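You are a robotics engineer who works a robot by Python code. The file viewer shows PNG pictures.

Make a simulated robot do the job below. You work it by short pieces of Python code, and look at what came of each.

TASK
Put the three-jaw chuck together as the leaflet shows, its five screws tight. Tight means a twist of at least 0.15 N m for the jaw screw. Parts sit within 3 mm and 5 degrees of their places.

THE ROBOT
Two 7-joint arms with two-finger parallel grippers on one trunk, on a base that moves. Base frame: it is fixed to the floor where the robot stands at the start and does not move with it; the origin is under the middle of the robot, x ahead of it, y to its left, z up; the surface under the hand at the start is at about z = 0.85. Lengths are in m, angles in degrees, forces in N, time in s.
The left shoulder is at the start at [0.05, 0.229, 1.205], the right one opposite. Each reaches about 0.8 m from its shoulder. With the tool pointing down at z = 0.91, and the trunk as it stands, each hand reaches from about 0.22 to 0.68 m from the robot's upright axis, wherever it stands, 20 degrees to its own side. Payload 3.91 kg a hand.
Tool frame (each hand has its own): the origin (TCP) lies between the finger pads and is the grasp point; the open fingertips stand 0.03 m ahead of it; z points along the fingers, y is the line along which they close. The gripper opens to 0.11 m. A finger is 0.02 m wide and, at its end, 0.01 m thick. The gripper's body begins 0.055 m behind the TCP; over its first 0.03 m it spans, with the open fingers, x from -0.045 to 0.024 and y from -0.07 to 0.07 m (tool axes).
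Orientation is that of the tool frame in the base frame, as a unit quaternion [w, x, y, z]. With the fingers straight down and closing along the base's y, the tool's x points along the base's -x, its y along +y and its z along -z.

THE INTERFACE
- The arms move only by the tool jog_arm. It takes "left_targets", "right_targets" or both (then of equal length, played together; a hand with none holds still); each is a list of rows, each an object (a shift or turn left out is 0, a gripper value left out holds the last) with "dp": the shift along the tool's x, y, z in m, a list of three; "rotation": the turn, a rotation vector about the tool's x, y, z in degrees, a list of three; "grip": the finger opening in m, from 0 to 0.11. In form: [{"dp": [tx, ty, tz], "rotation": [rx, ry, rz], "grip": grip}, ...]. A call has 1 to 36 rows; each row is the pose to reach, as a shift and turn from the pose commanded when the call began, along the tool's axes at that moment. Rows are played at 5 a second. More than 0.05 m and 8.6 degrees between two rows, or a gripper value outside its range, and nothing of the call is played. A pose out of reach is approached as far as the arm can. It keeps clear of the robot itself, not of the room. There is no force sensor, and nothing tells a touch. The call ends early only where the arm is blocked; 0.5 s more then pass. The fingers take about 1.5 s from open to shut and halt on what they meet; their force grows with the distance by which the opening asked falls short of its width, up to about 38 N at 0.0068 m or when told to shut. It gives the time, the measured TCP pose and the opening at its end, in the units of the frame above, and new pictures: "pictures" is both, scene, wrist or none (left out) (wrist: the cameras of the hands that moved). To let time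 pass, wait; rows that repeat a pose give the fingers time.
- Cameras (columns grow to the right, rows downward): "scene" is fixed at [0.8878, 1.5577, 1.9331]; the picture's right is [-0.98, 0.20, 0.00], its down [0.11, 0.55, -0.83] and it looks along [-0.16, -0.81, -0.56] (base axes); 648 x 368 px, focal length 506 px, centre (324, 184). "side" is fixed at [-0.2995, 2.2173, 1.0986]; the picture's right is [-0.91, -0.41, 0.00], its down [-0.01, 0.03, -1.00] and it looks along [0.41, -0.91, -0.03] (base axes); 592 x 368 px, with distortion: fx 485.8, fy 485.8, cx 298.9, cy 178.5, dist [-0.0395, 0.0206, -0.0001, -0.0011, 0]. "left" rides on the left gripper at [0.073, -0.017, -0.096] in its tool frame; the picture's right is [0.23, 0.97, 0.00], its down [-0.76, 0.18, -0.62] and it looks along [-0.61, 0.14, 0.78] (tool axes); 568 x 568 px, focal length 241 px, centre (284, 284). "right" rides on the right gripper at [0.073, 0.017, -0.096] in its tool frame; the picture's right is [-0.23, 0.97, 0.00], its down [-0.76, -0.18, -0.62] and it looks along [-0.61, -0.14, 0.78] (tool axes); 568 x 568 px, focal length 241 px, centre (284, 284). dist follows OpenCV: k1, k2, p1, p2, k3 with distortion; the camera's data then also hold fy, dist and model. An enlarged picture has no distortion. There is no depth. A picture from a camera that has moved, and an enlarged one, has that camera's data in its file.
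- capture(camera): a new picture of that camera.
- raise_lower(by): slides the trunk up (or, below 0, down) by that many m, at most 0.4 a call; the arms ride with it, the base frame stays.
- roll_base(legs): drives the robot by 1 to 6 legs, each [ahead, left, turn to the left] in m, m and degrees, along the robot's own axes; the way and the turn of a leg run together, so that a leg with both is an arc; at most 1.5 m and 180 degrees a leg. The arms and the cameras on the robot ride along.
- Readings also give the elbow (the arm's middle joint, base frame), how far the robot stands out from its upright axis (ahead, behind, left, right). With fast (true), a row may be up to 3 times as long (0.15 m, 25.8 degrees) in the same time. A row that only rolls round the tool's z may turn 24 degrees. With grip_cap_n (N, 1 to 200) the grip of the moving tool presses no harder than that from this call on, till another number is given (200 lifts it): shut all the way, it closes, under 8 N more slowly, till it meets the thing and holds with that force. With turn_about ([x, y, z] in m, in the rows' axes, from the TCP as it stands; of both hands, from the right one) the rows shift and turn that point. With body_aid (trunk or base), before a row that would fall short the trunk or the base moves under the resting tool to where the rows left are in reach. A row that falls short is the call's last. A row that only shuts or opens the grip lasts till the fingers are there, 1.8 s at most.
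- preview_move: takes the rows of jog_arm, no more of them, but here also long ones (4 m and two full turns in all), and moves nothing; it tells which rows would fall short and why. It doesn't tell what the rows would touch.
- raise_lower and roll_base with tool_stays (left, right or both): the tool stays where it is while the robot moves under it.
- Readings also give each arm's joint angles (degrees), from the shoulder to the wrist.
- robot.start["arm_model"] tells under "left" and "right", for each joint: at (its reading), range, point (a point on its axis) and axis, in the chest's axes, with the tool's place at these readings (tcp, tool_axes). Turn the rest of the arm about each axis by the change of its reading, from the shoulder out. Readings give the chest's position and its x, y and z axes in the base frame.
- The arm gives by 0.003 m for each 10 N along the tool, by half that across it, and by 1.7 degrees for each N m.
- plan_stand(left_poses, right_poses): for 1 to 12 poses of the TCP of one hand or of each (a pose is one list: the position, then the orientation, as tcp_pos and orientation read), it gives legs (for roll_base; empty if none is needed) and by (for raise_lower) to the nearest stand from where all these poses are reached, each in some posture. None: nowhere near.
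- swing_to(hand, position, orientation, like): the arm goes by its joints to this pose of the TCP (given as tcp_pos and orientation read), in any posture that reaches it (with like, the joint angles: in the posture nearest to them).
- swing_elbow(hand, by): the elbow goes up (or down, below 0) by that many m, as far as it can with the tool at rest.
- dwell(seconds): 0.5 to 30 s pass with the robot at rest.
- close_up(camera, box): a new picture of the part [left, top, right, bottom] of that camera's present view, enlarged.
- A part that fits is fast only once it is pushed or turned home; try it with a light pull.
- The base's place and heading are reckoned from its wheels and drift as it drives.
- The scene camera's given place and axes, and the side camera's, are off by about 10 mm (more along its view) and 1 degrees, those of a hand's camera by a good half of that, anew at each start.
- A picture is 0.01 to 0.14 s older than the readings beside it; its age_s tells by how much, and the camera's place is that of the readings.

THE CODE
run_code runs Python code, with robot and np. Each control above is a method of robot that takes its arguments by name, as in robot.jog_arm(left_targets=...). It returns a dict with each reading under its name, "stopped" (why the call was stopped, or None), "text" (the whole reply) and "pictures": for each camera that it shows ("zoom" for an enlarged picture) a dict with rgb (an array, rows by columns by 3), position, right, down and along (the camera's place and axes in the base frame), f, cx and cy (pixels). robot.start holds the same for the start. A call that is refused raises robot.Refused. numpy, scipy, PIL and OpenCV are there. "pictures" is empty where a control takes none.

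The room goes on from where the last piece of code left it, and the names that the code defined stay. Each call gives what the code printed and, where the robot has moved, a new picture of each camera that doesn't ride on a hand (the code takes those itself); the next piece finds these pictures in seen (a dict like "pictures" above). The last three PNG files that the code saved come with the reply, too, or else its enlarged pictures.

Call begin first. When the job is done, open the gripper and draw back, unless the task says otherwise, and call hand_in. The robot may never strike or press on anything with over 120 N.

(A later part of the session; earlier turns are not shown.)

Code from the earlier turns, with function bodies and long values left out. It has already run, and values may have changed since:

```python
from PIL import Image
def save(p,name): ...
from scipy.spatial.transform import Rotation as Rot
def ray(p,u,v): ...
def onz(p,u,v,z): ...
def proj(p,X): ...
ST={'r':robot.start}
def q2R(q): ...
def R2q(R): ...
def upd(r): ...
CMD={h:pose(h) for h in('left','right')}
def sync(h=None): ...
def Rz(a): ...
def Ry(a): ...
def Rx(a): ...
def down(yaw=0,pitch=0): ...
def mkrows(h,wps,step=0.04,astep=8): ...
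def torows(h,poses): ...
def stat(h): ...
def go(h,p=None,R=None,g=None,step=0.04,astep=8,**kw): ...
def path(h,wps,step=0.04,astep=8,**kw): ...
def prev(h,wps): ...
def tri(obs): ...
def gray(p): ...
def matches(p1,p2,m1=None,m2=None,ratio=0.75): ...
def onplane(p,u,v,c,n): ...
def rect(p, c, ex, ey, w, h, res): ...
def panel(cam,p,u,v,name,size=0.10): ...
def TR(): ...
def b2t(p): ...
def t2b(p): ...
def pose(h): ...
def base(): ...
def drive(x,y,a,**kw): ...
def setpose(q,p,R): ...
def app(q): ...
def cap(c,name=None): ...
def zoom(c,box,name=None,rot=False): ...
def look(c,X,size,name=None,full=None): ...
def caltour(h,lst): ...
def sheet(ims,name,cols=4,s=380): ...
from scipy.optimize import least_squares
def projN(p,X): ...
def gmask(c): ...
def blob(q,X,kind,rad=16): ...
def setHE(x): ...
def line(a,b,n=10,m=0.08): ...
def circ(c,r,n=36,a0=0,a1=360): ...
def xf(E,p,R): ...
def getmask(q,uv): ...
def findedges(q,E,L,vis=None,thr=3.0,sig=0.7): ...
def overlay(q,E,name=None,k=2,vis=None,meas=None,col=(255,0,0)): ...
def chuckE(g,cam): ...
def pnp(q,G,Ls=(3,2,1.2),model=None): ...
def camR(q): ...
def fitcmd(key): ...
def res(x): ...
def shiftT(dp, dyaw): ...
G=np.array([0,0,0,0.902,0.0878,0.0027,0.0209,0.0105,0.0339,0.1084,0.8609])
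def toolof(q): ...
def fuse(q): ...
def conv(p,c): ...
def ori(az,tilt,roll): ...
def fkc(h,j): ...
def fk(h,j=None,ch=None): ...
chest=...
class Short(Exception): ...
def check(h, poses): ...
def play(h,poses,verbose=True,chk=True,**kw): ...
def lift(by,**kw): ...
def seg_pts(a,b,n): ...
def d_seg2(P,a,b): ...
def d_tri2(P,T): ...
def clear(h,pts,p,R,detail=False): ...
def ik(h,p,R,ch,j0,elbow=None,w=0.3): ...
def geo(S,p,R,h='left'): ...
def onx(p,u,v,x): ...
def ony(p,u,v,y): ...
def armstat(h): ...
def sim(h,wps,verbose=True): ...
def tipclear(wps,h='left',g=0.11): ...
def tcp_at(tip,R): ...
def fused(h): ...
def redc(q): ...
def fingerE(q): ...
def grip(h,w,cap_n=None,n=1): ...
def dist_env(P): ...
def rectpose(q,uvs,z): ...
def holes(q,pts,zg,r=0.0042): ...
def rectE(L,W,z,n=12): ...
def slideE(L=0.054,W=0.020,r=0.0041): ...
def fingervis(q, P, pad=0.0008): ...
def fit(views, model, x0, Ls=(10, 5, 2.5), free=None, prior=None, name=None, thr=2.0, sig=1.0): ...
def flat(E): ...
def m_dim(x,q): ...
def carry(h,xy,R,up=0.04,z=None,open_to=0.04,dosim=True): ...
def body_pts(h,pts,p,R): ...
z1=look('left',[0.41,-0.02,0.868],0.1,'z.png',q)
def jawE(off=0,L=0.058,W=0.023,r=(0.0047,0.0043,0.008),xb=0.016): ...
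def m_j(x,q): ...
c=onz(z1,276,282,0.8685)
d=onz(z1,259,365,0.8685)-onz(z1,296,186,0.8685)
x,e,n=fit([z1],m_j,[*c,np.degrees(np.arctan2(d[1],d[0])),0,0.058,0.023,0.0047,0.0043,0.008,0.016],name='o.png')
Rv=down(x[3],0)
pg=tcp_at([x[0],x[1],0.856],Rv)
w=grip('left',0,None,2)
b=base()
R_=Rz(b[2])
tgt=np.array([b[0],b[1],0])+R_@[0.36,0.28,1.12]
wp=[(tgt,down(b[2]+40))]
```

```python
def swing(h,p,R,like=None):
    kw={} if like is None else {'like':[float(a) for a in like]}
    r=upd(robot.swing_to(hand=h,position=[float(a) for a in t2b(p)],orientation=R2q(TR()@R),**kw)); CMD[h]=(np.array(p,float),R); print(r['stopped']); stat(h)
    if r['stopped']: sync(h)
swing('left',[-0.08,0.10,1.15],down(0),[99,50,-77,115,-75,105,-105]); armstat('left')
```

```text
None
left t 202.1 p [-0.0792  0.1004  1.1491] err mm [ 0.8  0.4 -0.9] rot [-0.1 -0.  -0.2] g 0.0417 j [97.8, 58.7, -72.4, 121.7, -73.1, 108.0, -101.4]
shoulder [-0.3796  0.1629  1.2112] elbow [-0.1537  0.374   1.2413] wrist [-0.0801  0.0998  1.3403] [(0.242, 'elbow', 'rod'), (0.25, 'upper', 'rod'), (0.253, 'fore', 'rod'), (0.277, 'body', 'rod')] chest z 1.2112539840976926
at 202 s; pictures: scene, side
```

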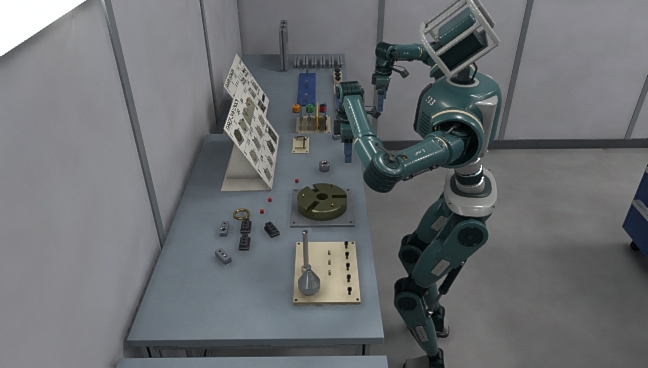

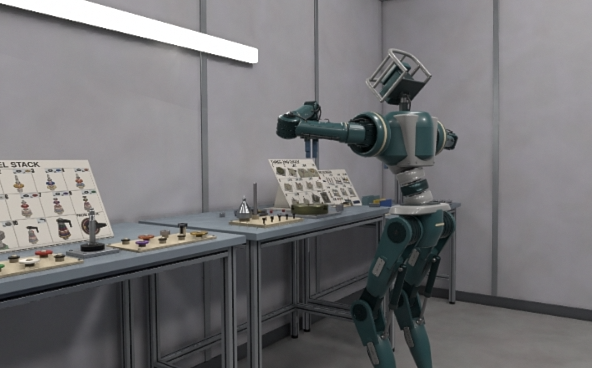

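```python
drive(-0.38,0.0,-12); print(chest()[0])
def reloc(h,poses,apply=True,G_=None,model=None):
    ds=[]
    for p,R in poses:
        go(h,p,R,g=0.11,verbose=False); q=cap(h)
        # first the frame's shift and turn only, then the free camera pose
        m=lambda x,q:(lambda E,V:(xf(E,x[:3],Rz(x[3])),V))(*(model or (lambda c:chuckE(G,c)))(q['position']))
        best=None
        for dx in(-.006,0,.006):
            for dy in(-.006,0,.006):
                x,e,n=fit([q],m,[dx,dy,0,0],Ls=(6,3,1.5),prior=np.array([1,1,.002,3]),thr=3,sig=.7)
                if best is None or e/n<best[1]/best[2]: best=(x,e,n)
        print(np.round(best[0]*[1000,1000,1000,1],2),round(best[1],2),best[2]); ds.append(best[0])
    d=np.mean(ds,0)
    if apply: shiftT(d[:3],d[3])
    return q
q=reloc('left',[([0,0.02,1.0],down(0)),([0,0.0,0.99],down(60)),([0.0,0.0,0.98],down(120))])
save(q,'l.png')
```

```text
None [ -0.3801   0.0046 -12.2505]
[-0.3773  0.0014  1.2094]
[ 1.23 -2.96 -0.34 -0.24] 0.16 210
[ 0.66 -2.43  0.79 -0.17] 0.14 224
[-0.5  -1.29  0.15 -0.17] 0.12 223
at 210 s; pictures: scene, side, l.png
```

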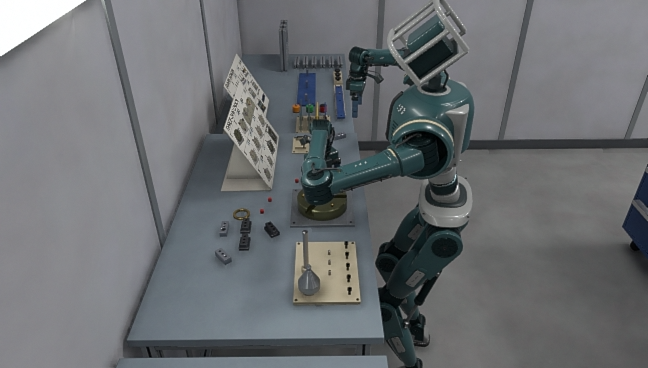

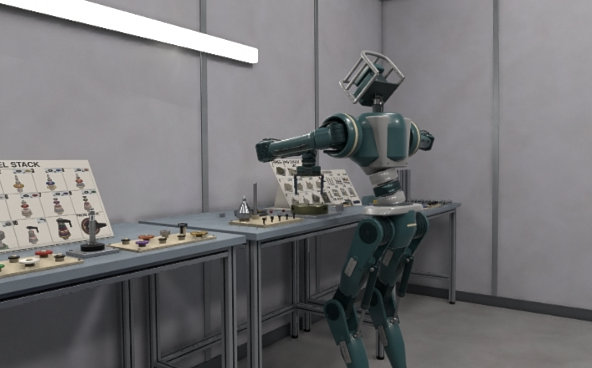

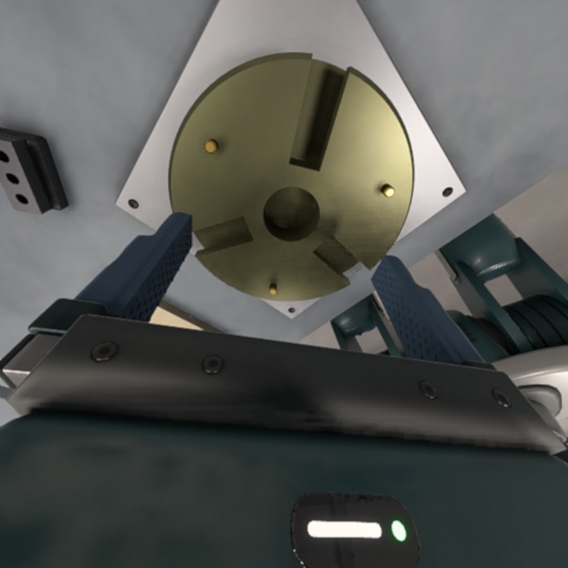

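```python
def pol(r,a,z): return np.array([r*np.cos(np.radians(a)),r*np.sin(np.radians(a)),z])
wp=[(pol(0.06,-60,0.98),down(120,10)),(pol(0.085,-60,0.955),down(120,25))]
sim('left',wp); path('left',wp)
q=cap('left','l.png'); q,e=pnp(q,G); print(e)
def lookp(q,X,size,name=None):
    z=look(q['cam'],X,size,name,q); return setpose(z,q['position'],camR(q))
m1=lookp(q,pol(0.085,-60,0.888),0.06,'z.png')
go('left',pol(0.05,-60,0.955),down(120,5)); q=cap('left'); q,e=pnp(q,G); print(e)
m2=lookp(q,pol(0.085,-60,0.888),0.06,'z2.png')
```

```text
worst (0.08595793696729104, 'elbow', 'rod', array([ 0.01 , -0.016,  0.98 ])) end j [ 79.   3. -89.  72. -91. 110.  22.] elbow [0.0165 0.1494 1.1479]
left t 210.9 p [ 0.0438 -0.0739  0.9551] err mm [ 1.3 -0.3  0.1] rot [-0.   0.3  0.2] g 0.1103 j [82.9, 2.6, -96.1, 71.0, -85.3, 105.1, 21.6]
0.29661628786379896
left t 212.1 p [ 0.0265 -0.043   0.9547] err mm [ 1.5  0.3 -0.3] rot [-0.1 -0.  -0.1] g 0.1103 j [82.4, 20.4, -93.6, 99.8, -95.5, 89.2, 31.8]
0.13119481821191048
at 212 s; pictures: scene, side, l.png, z.png, z2.png
```

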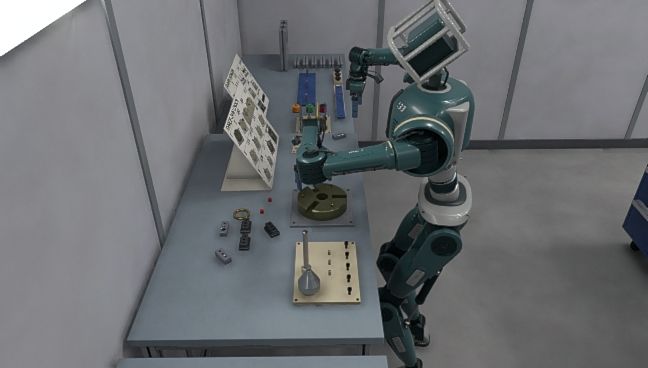

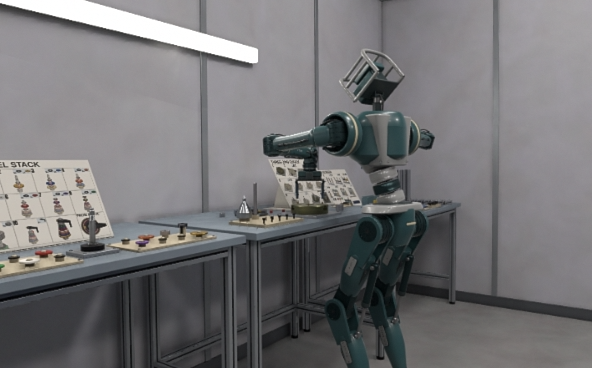

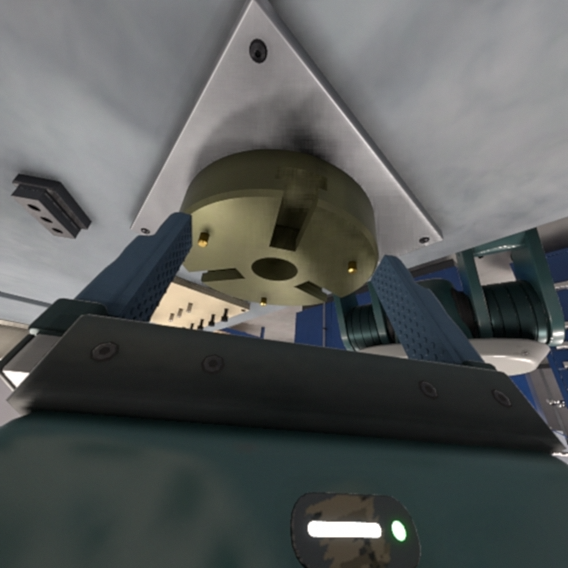

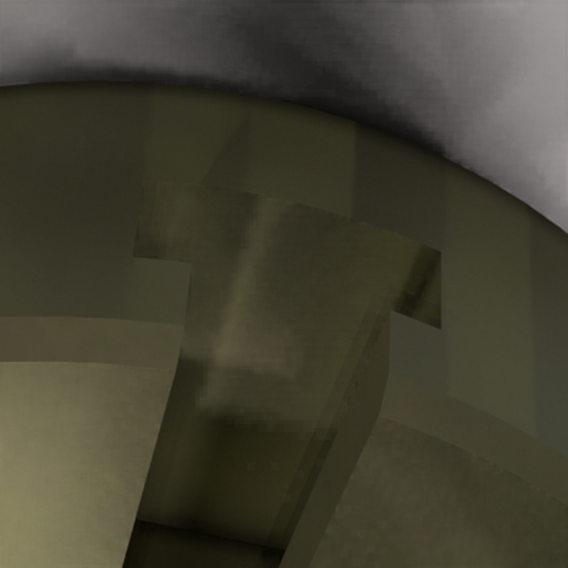

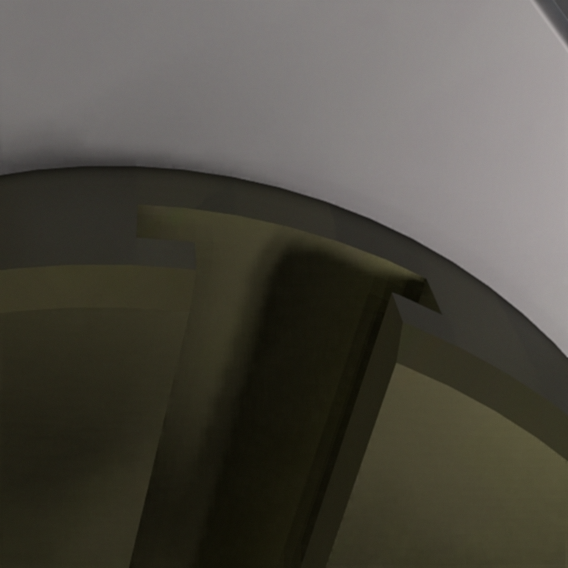

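```python
def oncyl(q,u,v,r=0.0878):
    o,d=ray(q,u,v); a=d[:2]@d[:2]; b=2*o[:2]@d[:2]; c=o[:2]@o[:2]-r*r; t=(-b-np.sqrt(b*b-4*a*c))/(2*a); return o+d*t
for n,a,b in[('floorL',(143,181),(137,206)),('roofL',(133,256),(136,237)),('lipL',(191,264),(192,240)),('chamL',(184,325),(196,269)),('topL',(174,371),(189,313)),('floorR',(441,251),(424,278)),('roofR',(441,329),(440,313)),('lipR',(391,311),(392,292)),('chamR',(389,376),(402,320)),('topR',(381,419),(398,363))]:
    X,e=tri([(m1,*a),(m2,*b)]); print(n,np.round(Rz(60)@X*1000,2),e,np.round(Rz(60)@oncyl(m1,*a)*1000,2) if 'top' not in n else '')
```

```text
floorL [ 86.9   16.87 879.84] [1.28, 1.25] [ 86.15  16.95 878.83]
roofL [ 87.08  16.82 891.66] [0.96, 0.96] [ 86.16  16.87 890.53]
lipL [ 88.24  11.14 892.22] [0.45, 0.45] [ 87.11  10.95 890.83]
chamL [ 88.11  10.99 900.86] [0.82, 0.83] [ 87.12  10.95 899.71]
topL [ 85.    11.01 903.95] [1.42, 1.46] 
floorR [ 86.86 -16.18 879.1 ] [0.16, 0.15] [ 86.25 -16.44 878.27]
roofR [ 87.12 -16.01 891.54] [0.41, 0.41] [ 86.25 -16.4  890.47]
lipR [ 88.   -10.27 891.75] [0.33, 0.33] [ 87.17 -10.52 890.71]
chamR [ 88.37  -9.97 901.55] [0.58, 0.59] [ 87.18 -10.43 900.2 ]
topR [ 85.21 -10.31 904.25] [0.26, 0.27]
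at 212 s; pictures: none, as the robot has not moved
```

```python
OCC=[]   # boxes that hide things: (centre, half sizes, R)
def boxvis(cam,P,boxes,eps=0.0):
    vis=np.ones(len(P),bool)
    for c,hs,R in boxes:
        o=(cam-c)@R; d=(P-c)@R-o; hs=np.array(hs)+eps
        t1=(-hs-o)/d; t2=(hs-o)/d; tn=np.minimum(t1,t2).max(1); tf=np.maximum(t1,t2).min(1)
        vis&=~((tn<tf)&(tn<1)&(tf>0))
    return vis
def base_model(cam):
    E,V=chuckE(G,cam)
    # the rim counts only where it is the outline
    rim=abs(E[:,2]-(G[3]-G[5]))<1e-6; n=E[:,:2]/np.maximum(np.linalg.norm(E[:,:2],axis=1),1e-9)[:,None]; d=cam-E[:,:3]
    V&=~(rim&((d[:,:2]*n).sum(1)+d[:,2]<0.012))
    return E,V
MODEL=[base_model]
def scene_model(cam,extra=()):
    E,V=zip(*[m(cam) for m in MODEL]); E=np.vstack(E); V=np.concatenate(V)
    return E,V&boxvis(cam,E[:,:3],list(OCC)+list(extra),-0.0002)
def locate(shot,extra=(),Ls=(5,2.5,1.3),name=None,show=True,model=None):
    # true camera pose from the chuck's edges; all pictures in the shot share it
    p0=shot[0]['position'].copy(); R0=camR(shot[0]).copy(); tp=toolof(shot[0])[0]; y=np.zeros(6)
    def put(y):
        dR=Rot.from_rotvec(y[3:]).as_matrix()
        for q in shot: setpose(q,tp+y[:3]+dR@(p0-tp),dR@R0)
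    for L in Ls:
        put(y); E,V=(model or scene_model)(shot[0]['position'],extra); V=V&fingervis(shot[0],E[:,:3],0.0015)
        M=[findedges(q,E,L*max(1,q['f']/240.8)**(1 if L>2 else .5),V,3,.7 if q['f']<300 else 1.0) for q in shot]
        def f(y):
            put(y); return np.concatenate([((projN(q,E[:,:3])-m)*n).sum(1)[ok]*(240.8/q['f'])**.5 for q,(m,n,ok) in zip(shot,M)]+[y[:3]/0.001*.3,y[3:]/np.radians(.12)*.3])
        s=least_squares(f,y,loss='cauchy',f_scale=max(L/5,.25),x_scale='jac'); y=s.x
    r=f(y)
    if show: print('  locate: shift',np.round(y[:3]*1000,2),np.round(np.degrees(y[3:]),2),'res',round(float(np.median(abs(r))),2),len(r))
    if name: overlay(shot[0],E,name,vis=M[0][2],col=(0,255,0))
    return toolof(shot[0])
def shoot(h,*regions):
    q=cap(h); out=[q]
    for X,size in regions: out.append(setpose(look(h,X,size,None,q),q['position'],camR(q)))
    return out
SL=slideE(0.0545,0.0201,0.00435)
wp=[([0.1,0.08,0.98],down(120)),([0.165,0.145,0.935],down(121),0.042)]
sim('left',wp); path('left',wp)
sh=shoot('left',([0.171,0.132,0.87],0.09))
def m_off(x,q):
    E=slideE(x[5],0.0201,0.00435); E[:36,0]+=x[4]; return xf(E,x[:3],Rz(x[3])),np.ones(len(E),bool)
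x,e,n=fit(sh[1:],m_off,[0.171,0.132,0.873,121,0,0.0545],Ls=(15,8,4,2),prior=np.array([.01,.01,.003,5,.001,.001]),name='o.png'); print(np.round(x*1000,2),e,n)
```

```text
worst (0.09741361235671003, 'body', 'chuck', array([0.149, 0.129, 0.946])) end j [ 81.  47. -93.  90. -96.  80.  -3.] elbow [-0.0184  0.3774  1.1771]
left t 214.0 p [0.1657 0.1456 0.9357] err mm [0.7 0.6 0.7] rot [-0.3  0.1 -0.2] g 0.0423 j [79.8, 46.9, -91.4, 89.4, -96.7, 81.0, -4.1]
[   169.      131.44    873.76 121004.83      0.05     54.52] 0.10531193085797931 84
at 214 s; pictures: scene, side, o.png
```

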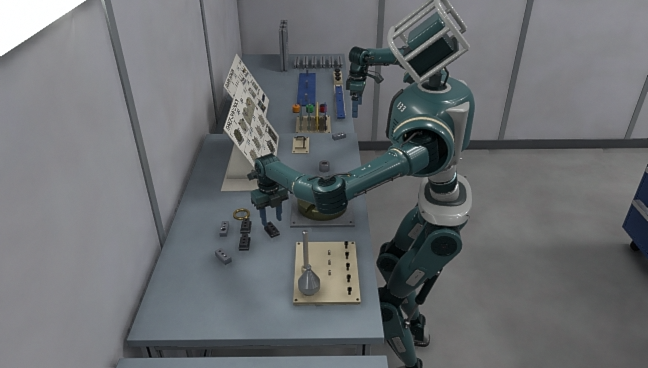

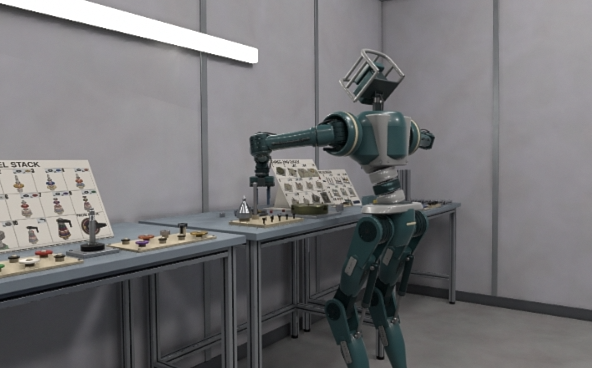

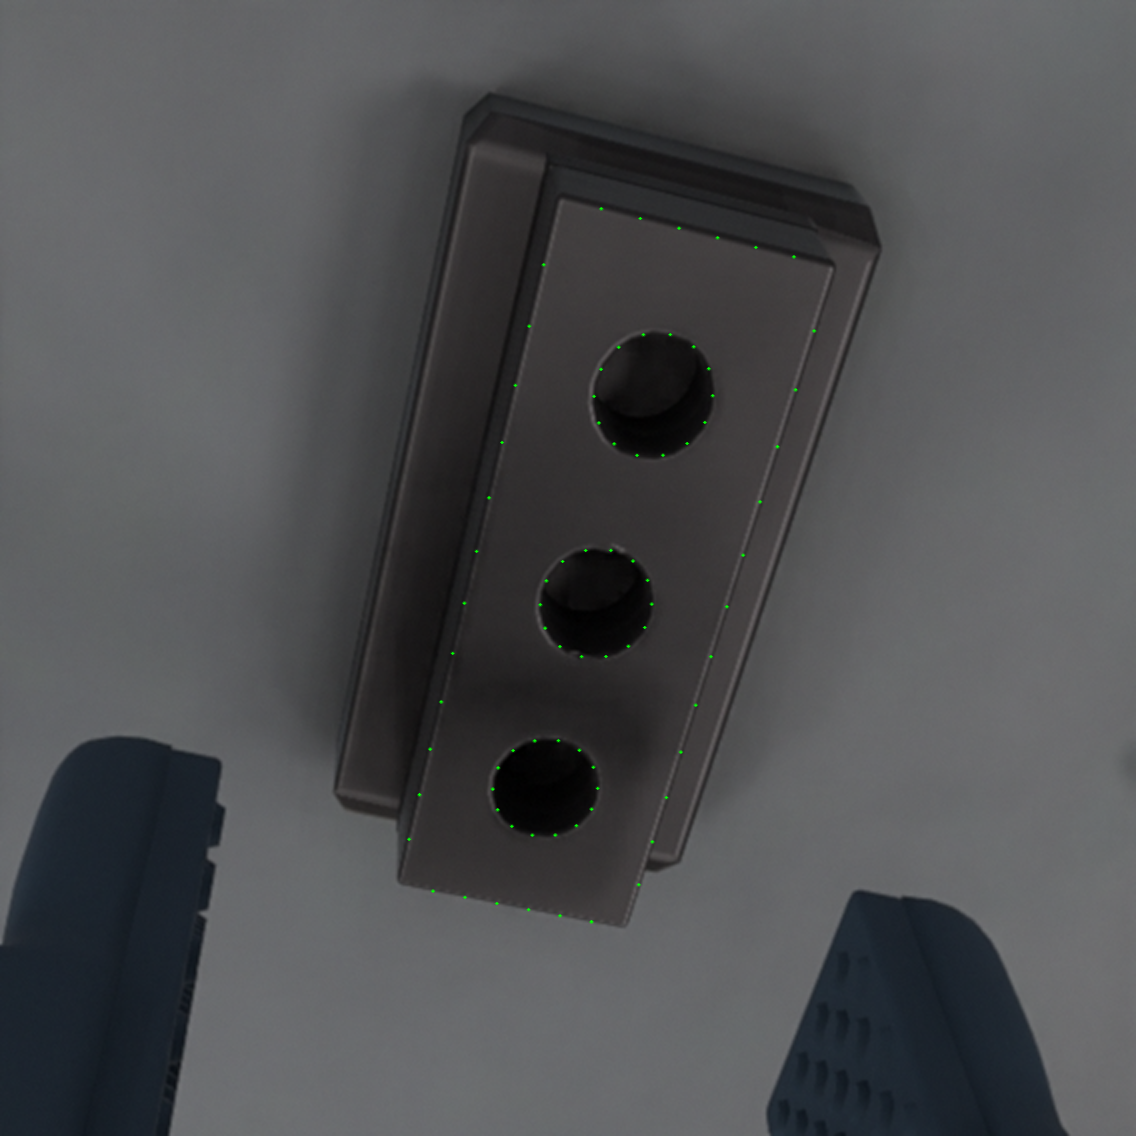

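```python
def u2(a): return np.array([np.cos(np.radians(a)),np.sin(np.radians(a)),0])
def aim(h,q,p,R):
    # commanded pose that brings the tool, as this picture places it, to (p,R)
    tp,tR=toolof(q); return CMD[h][0]+(np.array(p)-tp),R@tR.T@CMD[h][1]
def pick_slide(h,sh,x):
    R=down(x[3]); tip=x[:3]+0.0165*u2(x[3])-[0,0,0.0102]; p=tcp_at(tip,R); tp=toolof(sh[0])[0]
    p=p+0.5*(CMD[h][0]-tp)
    go(h,p+[0,0,0.016],R,g=0.034,verbose=False); go(h,p,R,step=0.008)
    w=grip(h,0,200,3); assert 0.0195<w<0.0212,w
    go(h,p+[0,0,0.07],R,step=0.02)
pick_slide('left',sh,x)
def six(E):
    def m(x,q): return xf(E,x[:3],Rz(x[3])@Ry(x[4])@Rx(x[5])),np.ones(len(E),bool)
    return m
def held_slide(h,name=None,loc=True):
    p,R=pose(h); c=p+R@[0.0165,0,0.0198]; yaw=np.degrees(np.arctan2(-R[1,0],-R[0,0]))
    sh=shoot(h,(c,0.075),(c-u2(yaw)*0.04,0.16))
    if loc: locate([sh[0],sh[2]],extra=[(c-[0,0,0.012],[0.031,0.018,0.014],Rz(yaw))])
    setpose(sh[1],sh[0]['position'],camR(sh[0]))
    p,R=toolof(sh[0]); c=p+R@[0.0165,0,0.0198]
    x,e,n=fit([sh[1]],six(SL),[*c,yaw,0,0],Ls=(14,7,3,2),prior=np.array([.003,.003,.003,2,2,1]),name=name)
    print('  slide',np.round(x[:3]*1000,2),np.round(x[3:],2),'res',round(e,2),n,'in tool',np.round(R.T@(x[:3]-p)*1000,2))
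    return x,sh
a=60; R=down(a)
wp=[(pol(0.155,a,0.96),R),(pol(0.122+0.0165,a,0.902+0.0198),R)]
sim('left',wp); path('left',wp,step=0.02)
x,sh=held_slide('left','o.png'); print(Rz(-a)@x[:3]*1000); save(sh[2],'z.png')
```

```text
left t 215.6 p [0.1613 0.1436 0.8937] err mm [ 1.2 -1.6  0. ] rot [-0.3  0.1 -0.2] g 0.0343 j [77.9, 46.0, -95.2, 88.2, -97.9, 75.7, -3.5]
left grip 0.0208
left t 217.9 p [0.1616 0.1461 0.9633] err mm [ 1.6  0.9 -0.4] rot [-0.2  0.2 -0. ] g 0.0208 j [84.0, 48.3, -91.7, 92.1, -93.9, 83.9, -3.0]
worst (0.0674334155866979, 'body', 'chuck', array([0.069, 0.12 , 0.922])) end j [  80.   51.  -97.  112. -101.   79.  -46.] elbow [-0.0316  0.3969  1.1714]
left t 220.7 p [0.0698 0.1201 0.9237] err mm [0.5 0.1 1.9] rot [-0.2  0.3  0.2] g 0.0208 j [81.6, 51.2, -97.1, 111.5, -99.7, 79.2, -46.2]
  locate: shift [-0.81 -0.92  1.28] [ 0.21 -0.09  0.03] res 0.1 133
  slide [ 61.4  105.61 903.24] [60.17 -0.14 -0.44] res 0.23 73 in tool [15.94  0.32 20.76]
[122.1608  -0.3649 903.2393]
at 221 s; pictures: scene, side, o.png, z.png
```

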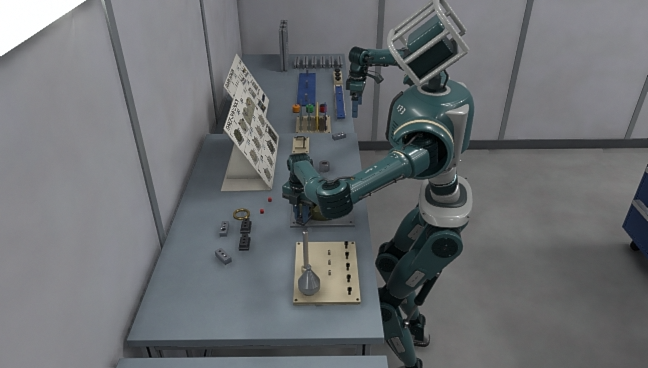

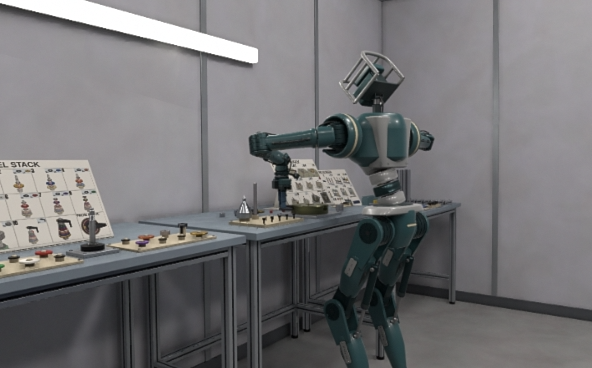

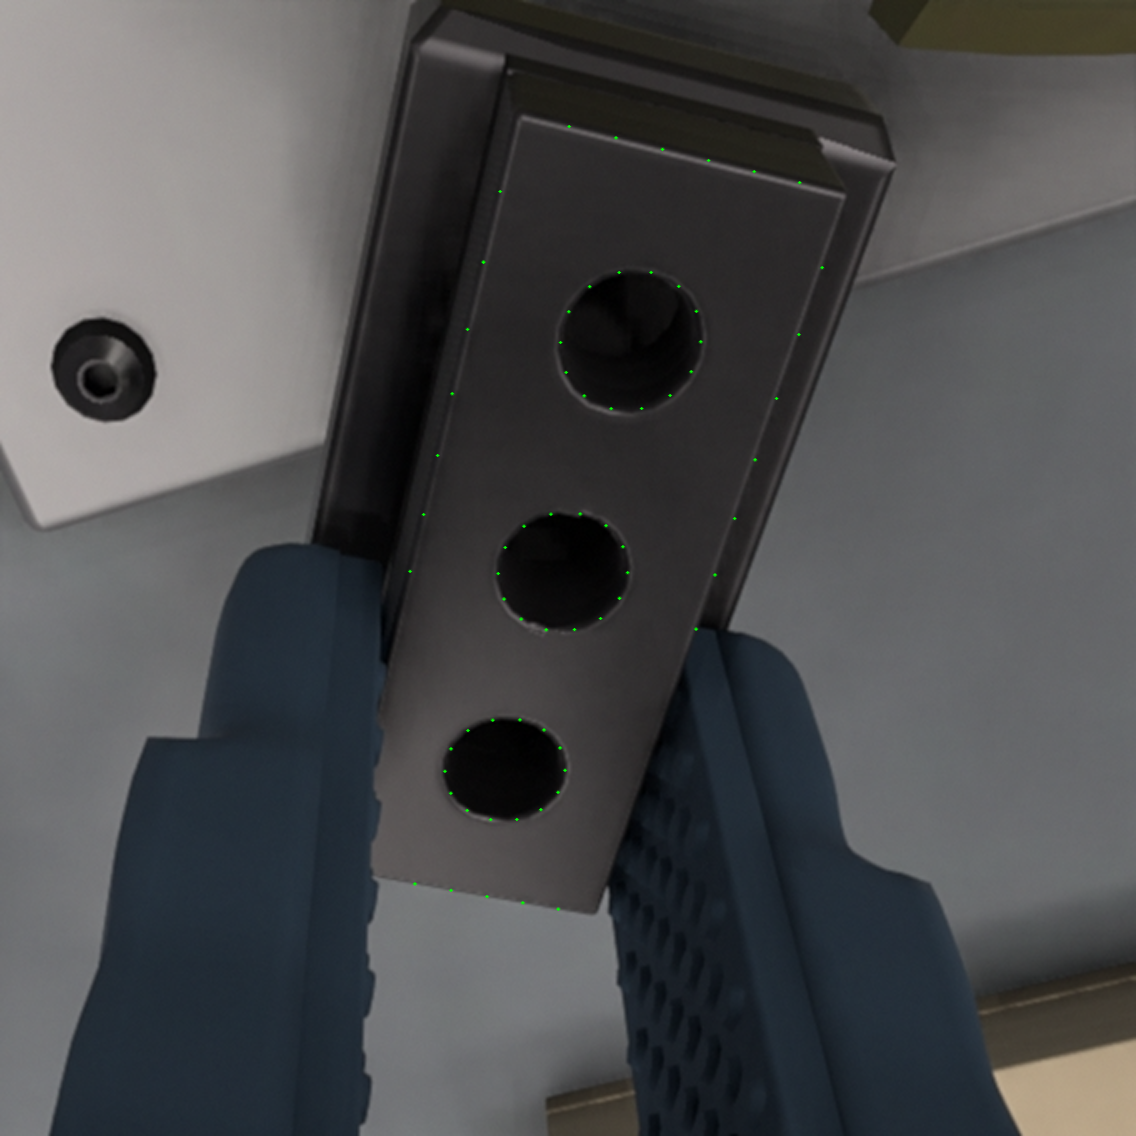

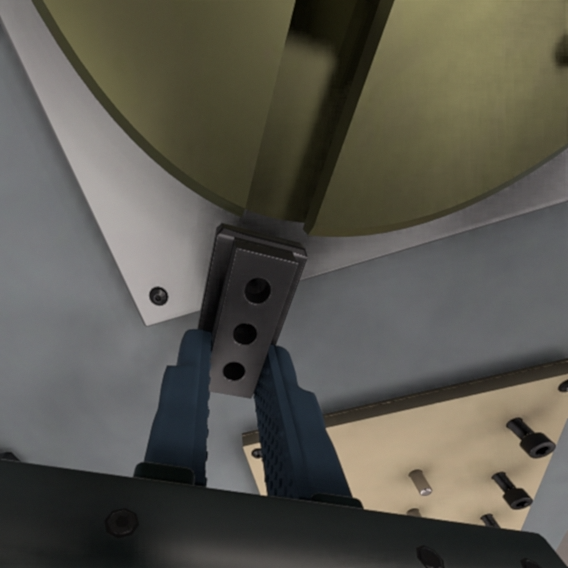

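```python
def slide_to(h,a,x,r,zt=0.9022,gain=1.0,step=0.003,rot=True):
    # move so that the held slide (pose x) comes to radius r on the slot's axis, level
    Rs=Rz(x[3])@Ry(x[4])@Rx(x[5]); dR=Rz(a)@Rs.T if rot else np.eye(3)
    dR=Rot.from_rotvec(Rot.from_matrix(dR).as_rotvec()*0.7).as_matrix()
    d=Rz(-a)@(pol(r,a,zt)-x[:3]); d[1:]*=gain; d=Rz(a)@d
    p,R=CMD[h]; go(h,x[:3]+d+dR@(p-x[:3]),dR@R,step=step)
slide_to('left',a,x,0.119)
x,sh=held_slide('left'); print(Rz(-a)@x[:3]*1000)
slide_to('left',a,x,0.1175,gain=0.7)
x,sh=held_slide('left'); print(Rz(-a)@x[:3]*1000)
```

```text
left t 221.5 p [0.0686 0.1179 0.9212] err mm [1.1 0.5 0.4] rot [-0.1 -0.1 -0.1] g 0.0208 j [81.4, 50.8, -97.2, 111.7, -100.0, 79.3, -46.1]
  locate: shift [-0.5  -0.54  1.83] [ 0.13 -0.09 -0.04] res 0.1 137
  slide [ 59.31 103.24 902.19] [59.65 -0.21 -0.4 ] res 0.22 73 in tool [15.94  0.32 20.77]
[119.0686   0.257  902.189 ]
left t 222.0 p [0.0688 0.1147 0.9208] err mm [ 1.9 -1.3  0.1] rot [-0.1  0.2  0.2] g 0.0208 j [81.3, 50.3, -97.2, 111.1, -99.5, 79.4, -45.8]
  locate: shift [-0.82 -1.04  1.17] [ 0.13 -0.14 -0.05] res 0.1 132
  slide [ 59.43 101.21 901.26] [60.08  0.04 -0.03] res 0.18 73 in tool [15.96  0.31 20.7 ]
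[117.3658  -0.8603 901.2587]
at 222 s; pictures: scene, side, 421_zoom.png, 424_zoom.png, 425_zoom.png
```

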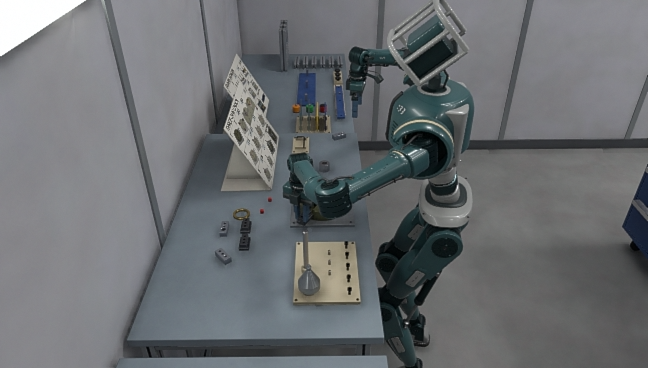

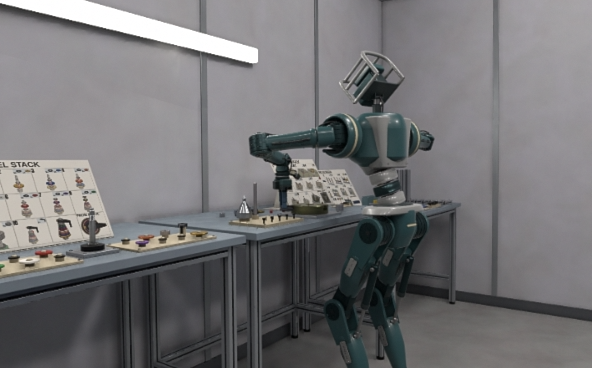

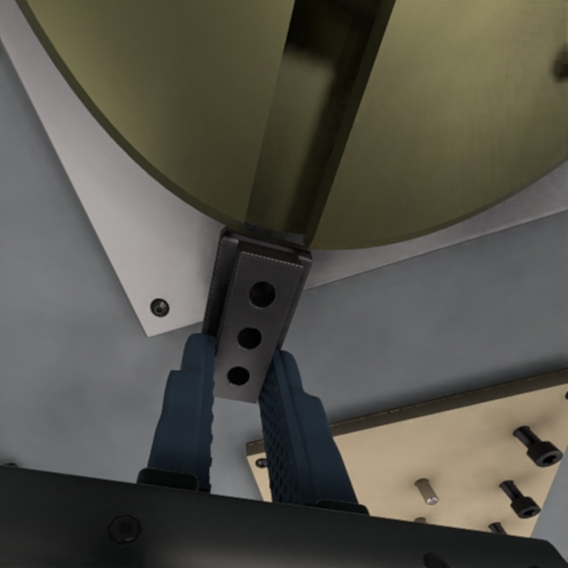

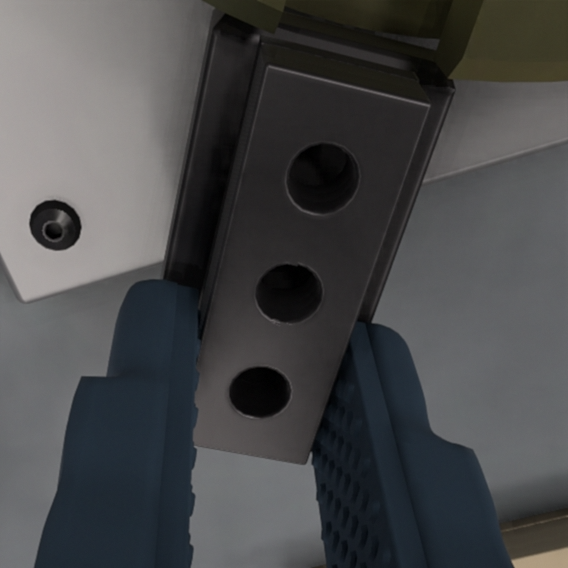

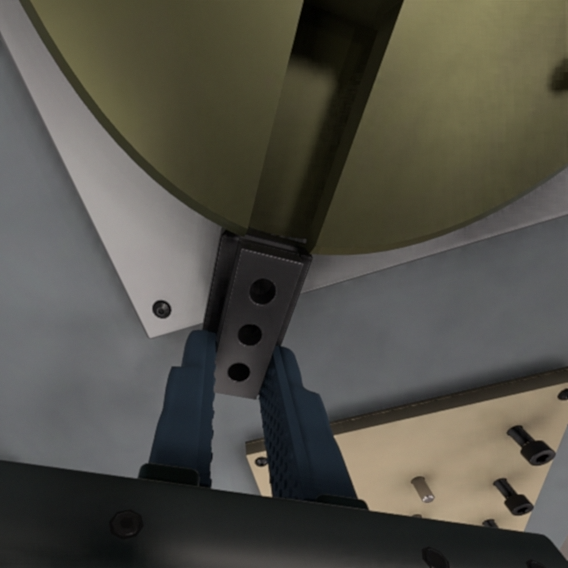

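```python
def truepose(h,extra=()):
    sh=shoot(h,(pol(0.08,a,0.902),0.16)); p,R=pose(h); c=p+R@[0.0165,0,0.0198]
    return locate(sh,extra=[(c-[0,0,0.012],[0.031,0.018,0.014],Rz(a))],show=False)
p0,R0=CMD['left']; p0=p0+0.006*u2(a)
def tst(d):
    go('left',p0+Rz(a)@np.array(d)/1000,R0,verbose=False); p,R=truepose('left')
    print(d,'err',np.round(Rz(-a)@(p-CMD['left'][0])*1000,2),np.round(np.degrees(Rot.from_matrix(R@R0.T).as_rotvec()),2),'read',np.round(Rz(-a)@(pose('left')[0]-p)*1000,2),ST['r']['left_joint angles'],round(chest()[0][2],4))
for d in[(0,0,0),(0,0,0),(0,0,0),(0,.3,0),(0,.6,0),(0,.9,0),(0,.6,0),(0,.3,0),(0,0,0),(0,0,.5),(0,0,1),(0,0,.5),(0,0,0),(-1,0,0),(-2,0,0),(-3,0,0),(0,0,0),(-3,0,0)]: tst(d)
Image.new('RGB',(8,8)).save('n.png')
```

```text
(0, 0, 0) err [-0.36 -1.58  1.52] [0.07 0.04 0.11] read [-0.56  0.93 -1.76] [81.3, 51.0, -97.1, 110.8, -99.4, 79.3, -46.8] 1.2059
(0, 0, 0) err [-0.2  -1.63  1.68] [0.08 0.06 0.1 ] read [-0.44  0.97 -1.82] [81.3, 51.0, -97.1, 110.7, -99.4, 79.3, -46.9] 1.2059
(0, 0, 0) err [-0.17 -1.6   1.71] [0.15 0.02 0.11] read [-0.47  0.94 -1.85] [81.3, 51.0, -97.1, 110.8, -99.4, 79.3, -46.9] 1.2059
(0, 0.3, 0) err [-0.18 -1.88  1.72] [0.15 0.03 0.12] read [-0.46  0.92 -1.87] [81.3, 51.0, -97.1, 110.8, -99.4, 79.3, -46.9] 1.2059
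(0, 0.6, 0) err [-0.17 -2.17  1.68] [0.14 0.03 0.12] read [-0.47  0.91 -1.83] [81.3, 51.0, -97.1, 110.8, -99.4, 79.3, -46.9] 1.2059
(0, 0.9, 0) err [-0.2  -2.45  1.69] [0.16 0.02 0.12] read [-0.36  0.96 -1.84] [81.3, 51.0, -97.1, 110.8, -99.4, 79.3, -46.9] 1.2059
(0, 0.6, 0) err [-0.21 -2.14  1.71] [0.17 0.04 0.13] read [-0.5   0.95 -1.86] [81.3, 51.0, -97.1, 110.8, -99.4, 79.3, -46.9] 1.2059
(0, 0.3, 0) err [-0.23 -1.87  1.72] [0.16 0.05 0.12] read [-0.48  0.98 -1.87] [81.3, 51.0, -97.1, 110.8, -99.4, 79.3, -46.9] 1.2059
(0, 0, 0) err [-0.22 -1.58  1.68] [0.15 0.05 0.11] read [-0.49  0.99 -1.83] [81.3, 51.0, -97.1, 110.8, -99.4, 79.3, -46.9] 1.2059
(0, 0, 0.5) err [-0.23 -1.57  1.25] [0.17 0.04 0.12] read [-0.41  0.91 -1.89] [81.3, 51.0, -97.1, 110.7, -99.4, 79.4, -46.9] 1.2059
(0, 0, 1) err [-0.07 -1.68  2.  ] [0.16 0.04 0.11] read [ 0.83  0.64 -0.85] [81.4, 51.1, -97.0, 110.8, -99.3, 79.5, -46.9] 1.2059
(0, 0, 0.5) err [ 0.14 -1.72  1.83] [0.14 0.06 0.14] read [ 1.2  -1.21 -0.28] [81.4, 51.1, -97.0, 110.7, -99.3, 79.4, -46.9] 1.2059
(0, 0, 0) err [ 0.12 -1.71  2.22] [0.15 0.06 0.13] read [ 1.21 -1.21 -0.27] [81.4, 51.0, -97.0, 110.7, -99.3, 79.4, -46.9] 1.2059
(-1, 0, 0) err [ 1.07 -1.68  2.17] [0.11 0.07 0.12] read [ 1.2  -1.17 -0.31] [81.4, 51.0, -97.0, 110.7, -99.3, 79.4, -46.9] 1.2059
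(-2, 0, 0) err [-0.18 -1.77  2.27] [0.1  0.04 0.1 ] read [ 1.48  0.26 -0.42] [81.4, 50.8, -97.0, 110.9, -99.4, 79.5, -46.5] 1.2059
(-3, 0, 0) err [-0.27 -1.52  1.4 ] [0.1  0.04 0.13] read [-0.28 -1.28 -1.15] [81.2, 50.7, -97.0, 110.9, -99.5, 79.4, -46.3] 1.2059
(0, 0, 0) err [-0.24 -1.86  2.27] [0.15 0.08 0.09] read [ 1.3   0.16 -0.12] [81.3, 51.0, -96.9, 110.8, -99.3, 79.5, -46.9] 1.2059
(-3, 0, 0) err [ 0.33 -1.95  2.11] [0.1  0.01 0.1 ] read [ 2.25 -0.64  0.44] [81.3, 50.7, -96.9, 110.8, -99.4, 79.5, -46.4] 1.2059
at 229 s; pictures: scene, side, n.png
```

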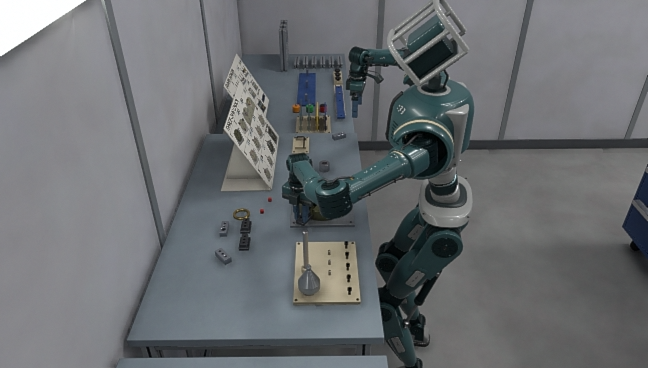

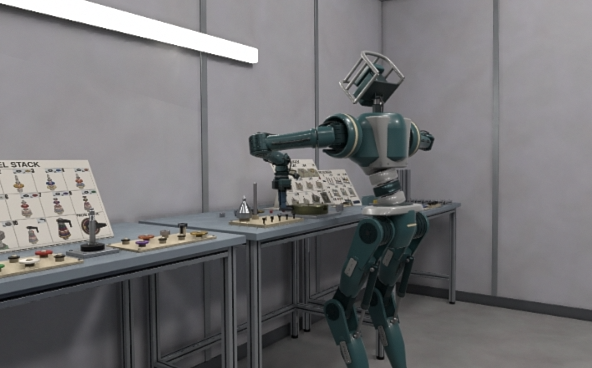

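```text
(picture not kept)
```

```python
x,sh=held_slide('left'); print(Rz(-a)@x[:3]*1000)
slide_to('left',a,x,0.1175,rot=False)
x,sh=held_slide('left'); print(Rz(-a)@x[:3]*1000)
slide_to('left',a,x,0.108,rot=False,gain=0.6,step=0.002)
x,sh=held_slide('left'); print(Rz(-a)@x[:3]*1000); save(sh[2],'z.png')
```

```text
locate: shift [-1.23 -1.49  0.38] [ 0.16 -0.13 -0.05] res 0.11 135
  slide [ 61.82 104.22 902.16] [60.16 -0.03 -0.03] res 0.2 73 in tool [15.95  0.32 20.73]
[121.1643  -1.4286 902.1614]
left t 230.1 p [0.0679 0.1157 0.9211] err mm [ 2.5 -0.3  0.3] rot [-0.1  0.2  0.2] g 0.0208 j [81.1, 50.4, -97.0, 111.4, -99.7, 79.5, -45.7]
  locate: shift [-0.24 -0.63  0.47] [ 0.07 -0.17 -0.06] res 0.08 135
  slide [ 58.52 101.74 901.06] [60.15  0.07  0.02] res 0.21 73 in tool [15.96  0.31 20.73]
[117.3744   0.1877 901.0616]
left t 231.4 p [0.0642 0.1075 0.9211] err mm [ 3.5 -0.4 -0.4] rot [-0.1  0.2  0.2] g 0.0208 j [81.1, 49.3, -96.8, 111.9, -99.8, 79.9, -44.0]
  locate: shift [-0.76 -0.36  1.32] [ 0.02 -0.15 -0.06] res 0.1 140
  slide [ 54.1   93.65 901.91] [60.12  0.1  -0.06] res 0.21 73 in tool [15.95  0.31 20.73]
[108.1494  -0.0266 901.9113]
at 231 s; pictures: scene, side, z.png
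```

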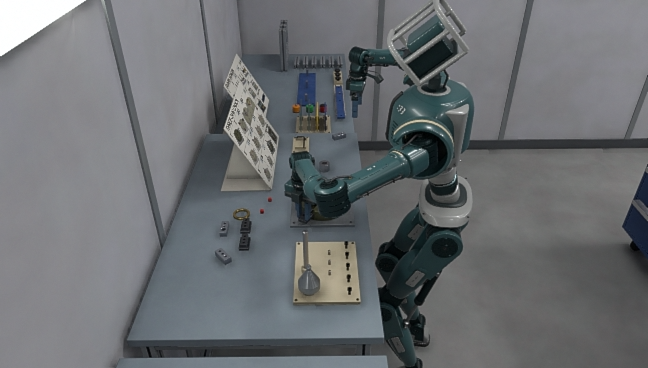

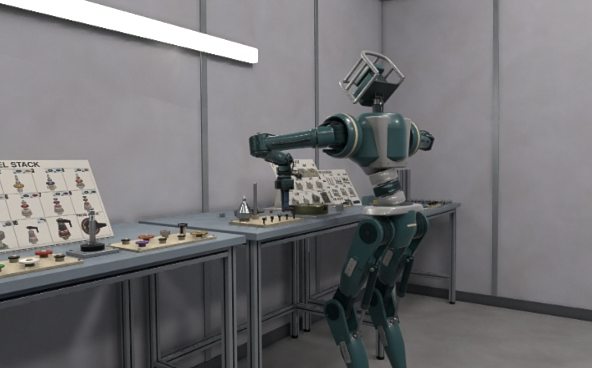

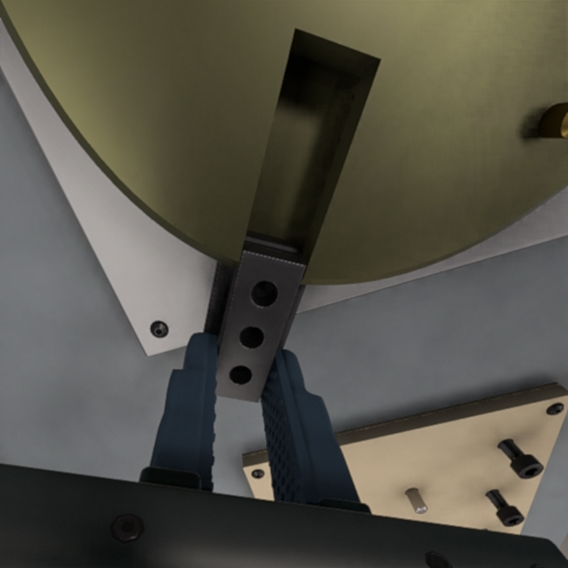

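```python
slide_to('left',a,x,0.084,rot=False,gain=0.5,step=0.004)
x,sh=held_slide('left'); print(Rz(-a)@x[:3]*1000)
def slide_pose(h,a,r,name=None):
    c=pol(r,a,0.902); sh=shoot(h,(c,0.075),(pol(0.07,a,0.902),0.16))
    locate([sh[0],sh[2]],extra=[(c-[0,0,0.012],[0.031,0.012,0.0135],Rz(a))]); setpose(sh[1],sh[0]['position'],camR(sh[0]))
    Eh=SL[36:]
    best=None
    for dr in(0,-.003,.003):
        x,e,n=fit([sh[1]],flat(Eh),[*pol(r+dr,a,0.9017),a],Ls=(14,7,3,2),prior=np.array([.003,.003,.001,2]))
        if best is None or e/n<best[1]/best[2]: best=(x,e,n)
    x,e,n=best
    if name: overlay(sh[1],xf(SL,x[:3],Rz(x[3])),name,col=(0,255,0))
    print('  slide in slot axes',np.round(Rz(-a)@x[:3]*1000,2),round(x[3]-a,2),round(e,2),n); return x,sh
def push_home(h,a,r0):
    grip(h,0.032,None,2); p,R=CMD[h]
    go(h,p+[0,0,0.022],R,verbose=False); go(h,p+[0,0,0.022]+0.028*u2(a),R,g=0.0,verbose=False); grip(h,0,None,2)
    go(h,p+0.028*u2(a)+[0,0,0.001],R,step=0.01)
    x,sh=slide_pose(h,a,r0); tp,_=toolof(sh[0]); rt=(Rz(-a)@tp)[0]; print('tool r',rt,'z',tp[2])
    go(h,CMD[h][0]-(rt-0.104)*u2(a),R,step=0.004); go(h,CMD[h][0]-0.0055*u2(a),R,step=0.002)
    x,sh=slide_pose(h,a,0.0627,'o.png'); print('tool r',(Rz(-a)@toolof(sh[0])[0])[0])
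    return x,sh
x,sh=push_home('left',a,0.084); save(sh[2],'z.png')
```

```text
left t 233.1 p [0.0509 0.086  0.9221] err mm [ 2.3 -1.   0.5] rot [-0.1  0.   0.2] g 0.0208 j [80.7, 46.2, -96.6, 113.0, -100.6, 80.4, -39.8]
  locate: shift [-0.33  1.1   0.68] [ 0.27 -0.03  0.12] res 0.14 130
  slide [ 42.25  73.04 902.28] [60.32  0.14  0.32] res 0.17 73 in tool [16.    0.27 20.59]
[ 84.3767  -0.0677 902.279 ]
left grip 0.0323
left grip 0.0001
left t 237.1 p [0.0636 0.1109 0.924 ] err mm [ 1.  -0.3  1.4] rot [-0.1  0.   0.2] g 0.0001 j [80.4, 50.0, -95.9, 112.0, -100.1, 80.2, -44.6]
  locate: shift [-0.19 -0.1   0.11] [ 0.06 -0.07 -0.06] res 0.09 132
  slide in slot axes [ 83.96   0.17 901.82] 0.24 0.32 46
tool r 0.1277588173178804 z 0.9232409023733459
left t 238.7 p [0.0524 0.0902 0.9231] err mm [ 1.6 -0.5  0.5] rot [-0.2 -0.   0.1] g 0.0001 j [80.1, 46.9, -95.7, 113.0, -100.7, 80.9, -40.5]
left t 239.5 p [0.0503 0.085  0.9222] err mm [ 2.3 -0.9 -0.4] rot [-0.   0.1  0.1] g 0.0001 j [80.7, 46.0, -96.8, 113.0, -100.7, 80.3, -39.5]
  locate: shift [ 0.34 -0.27  1.51] [ 0.02 -0.03  0.01] res 0.14 106
  slide in slot axes [ 62.66  -0.08 902.03] 0.22 0.3 46
tool r 0.09955079711402422
at 240 s; pictures: scene, side, o.png, z.png
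```

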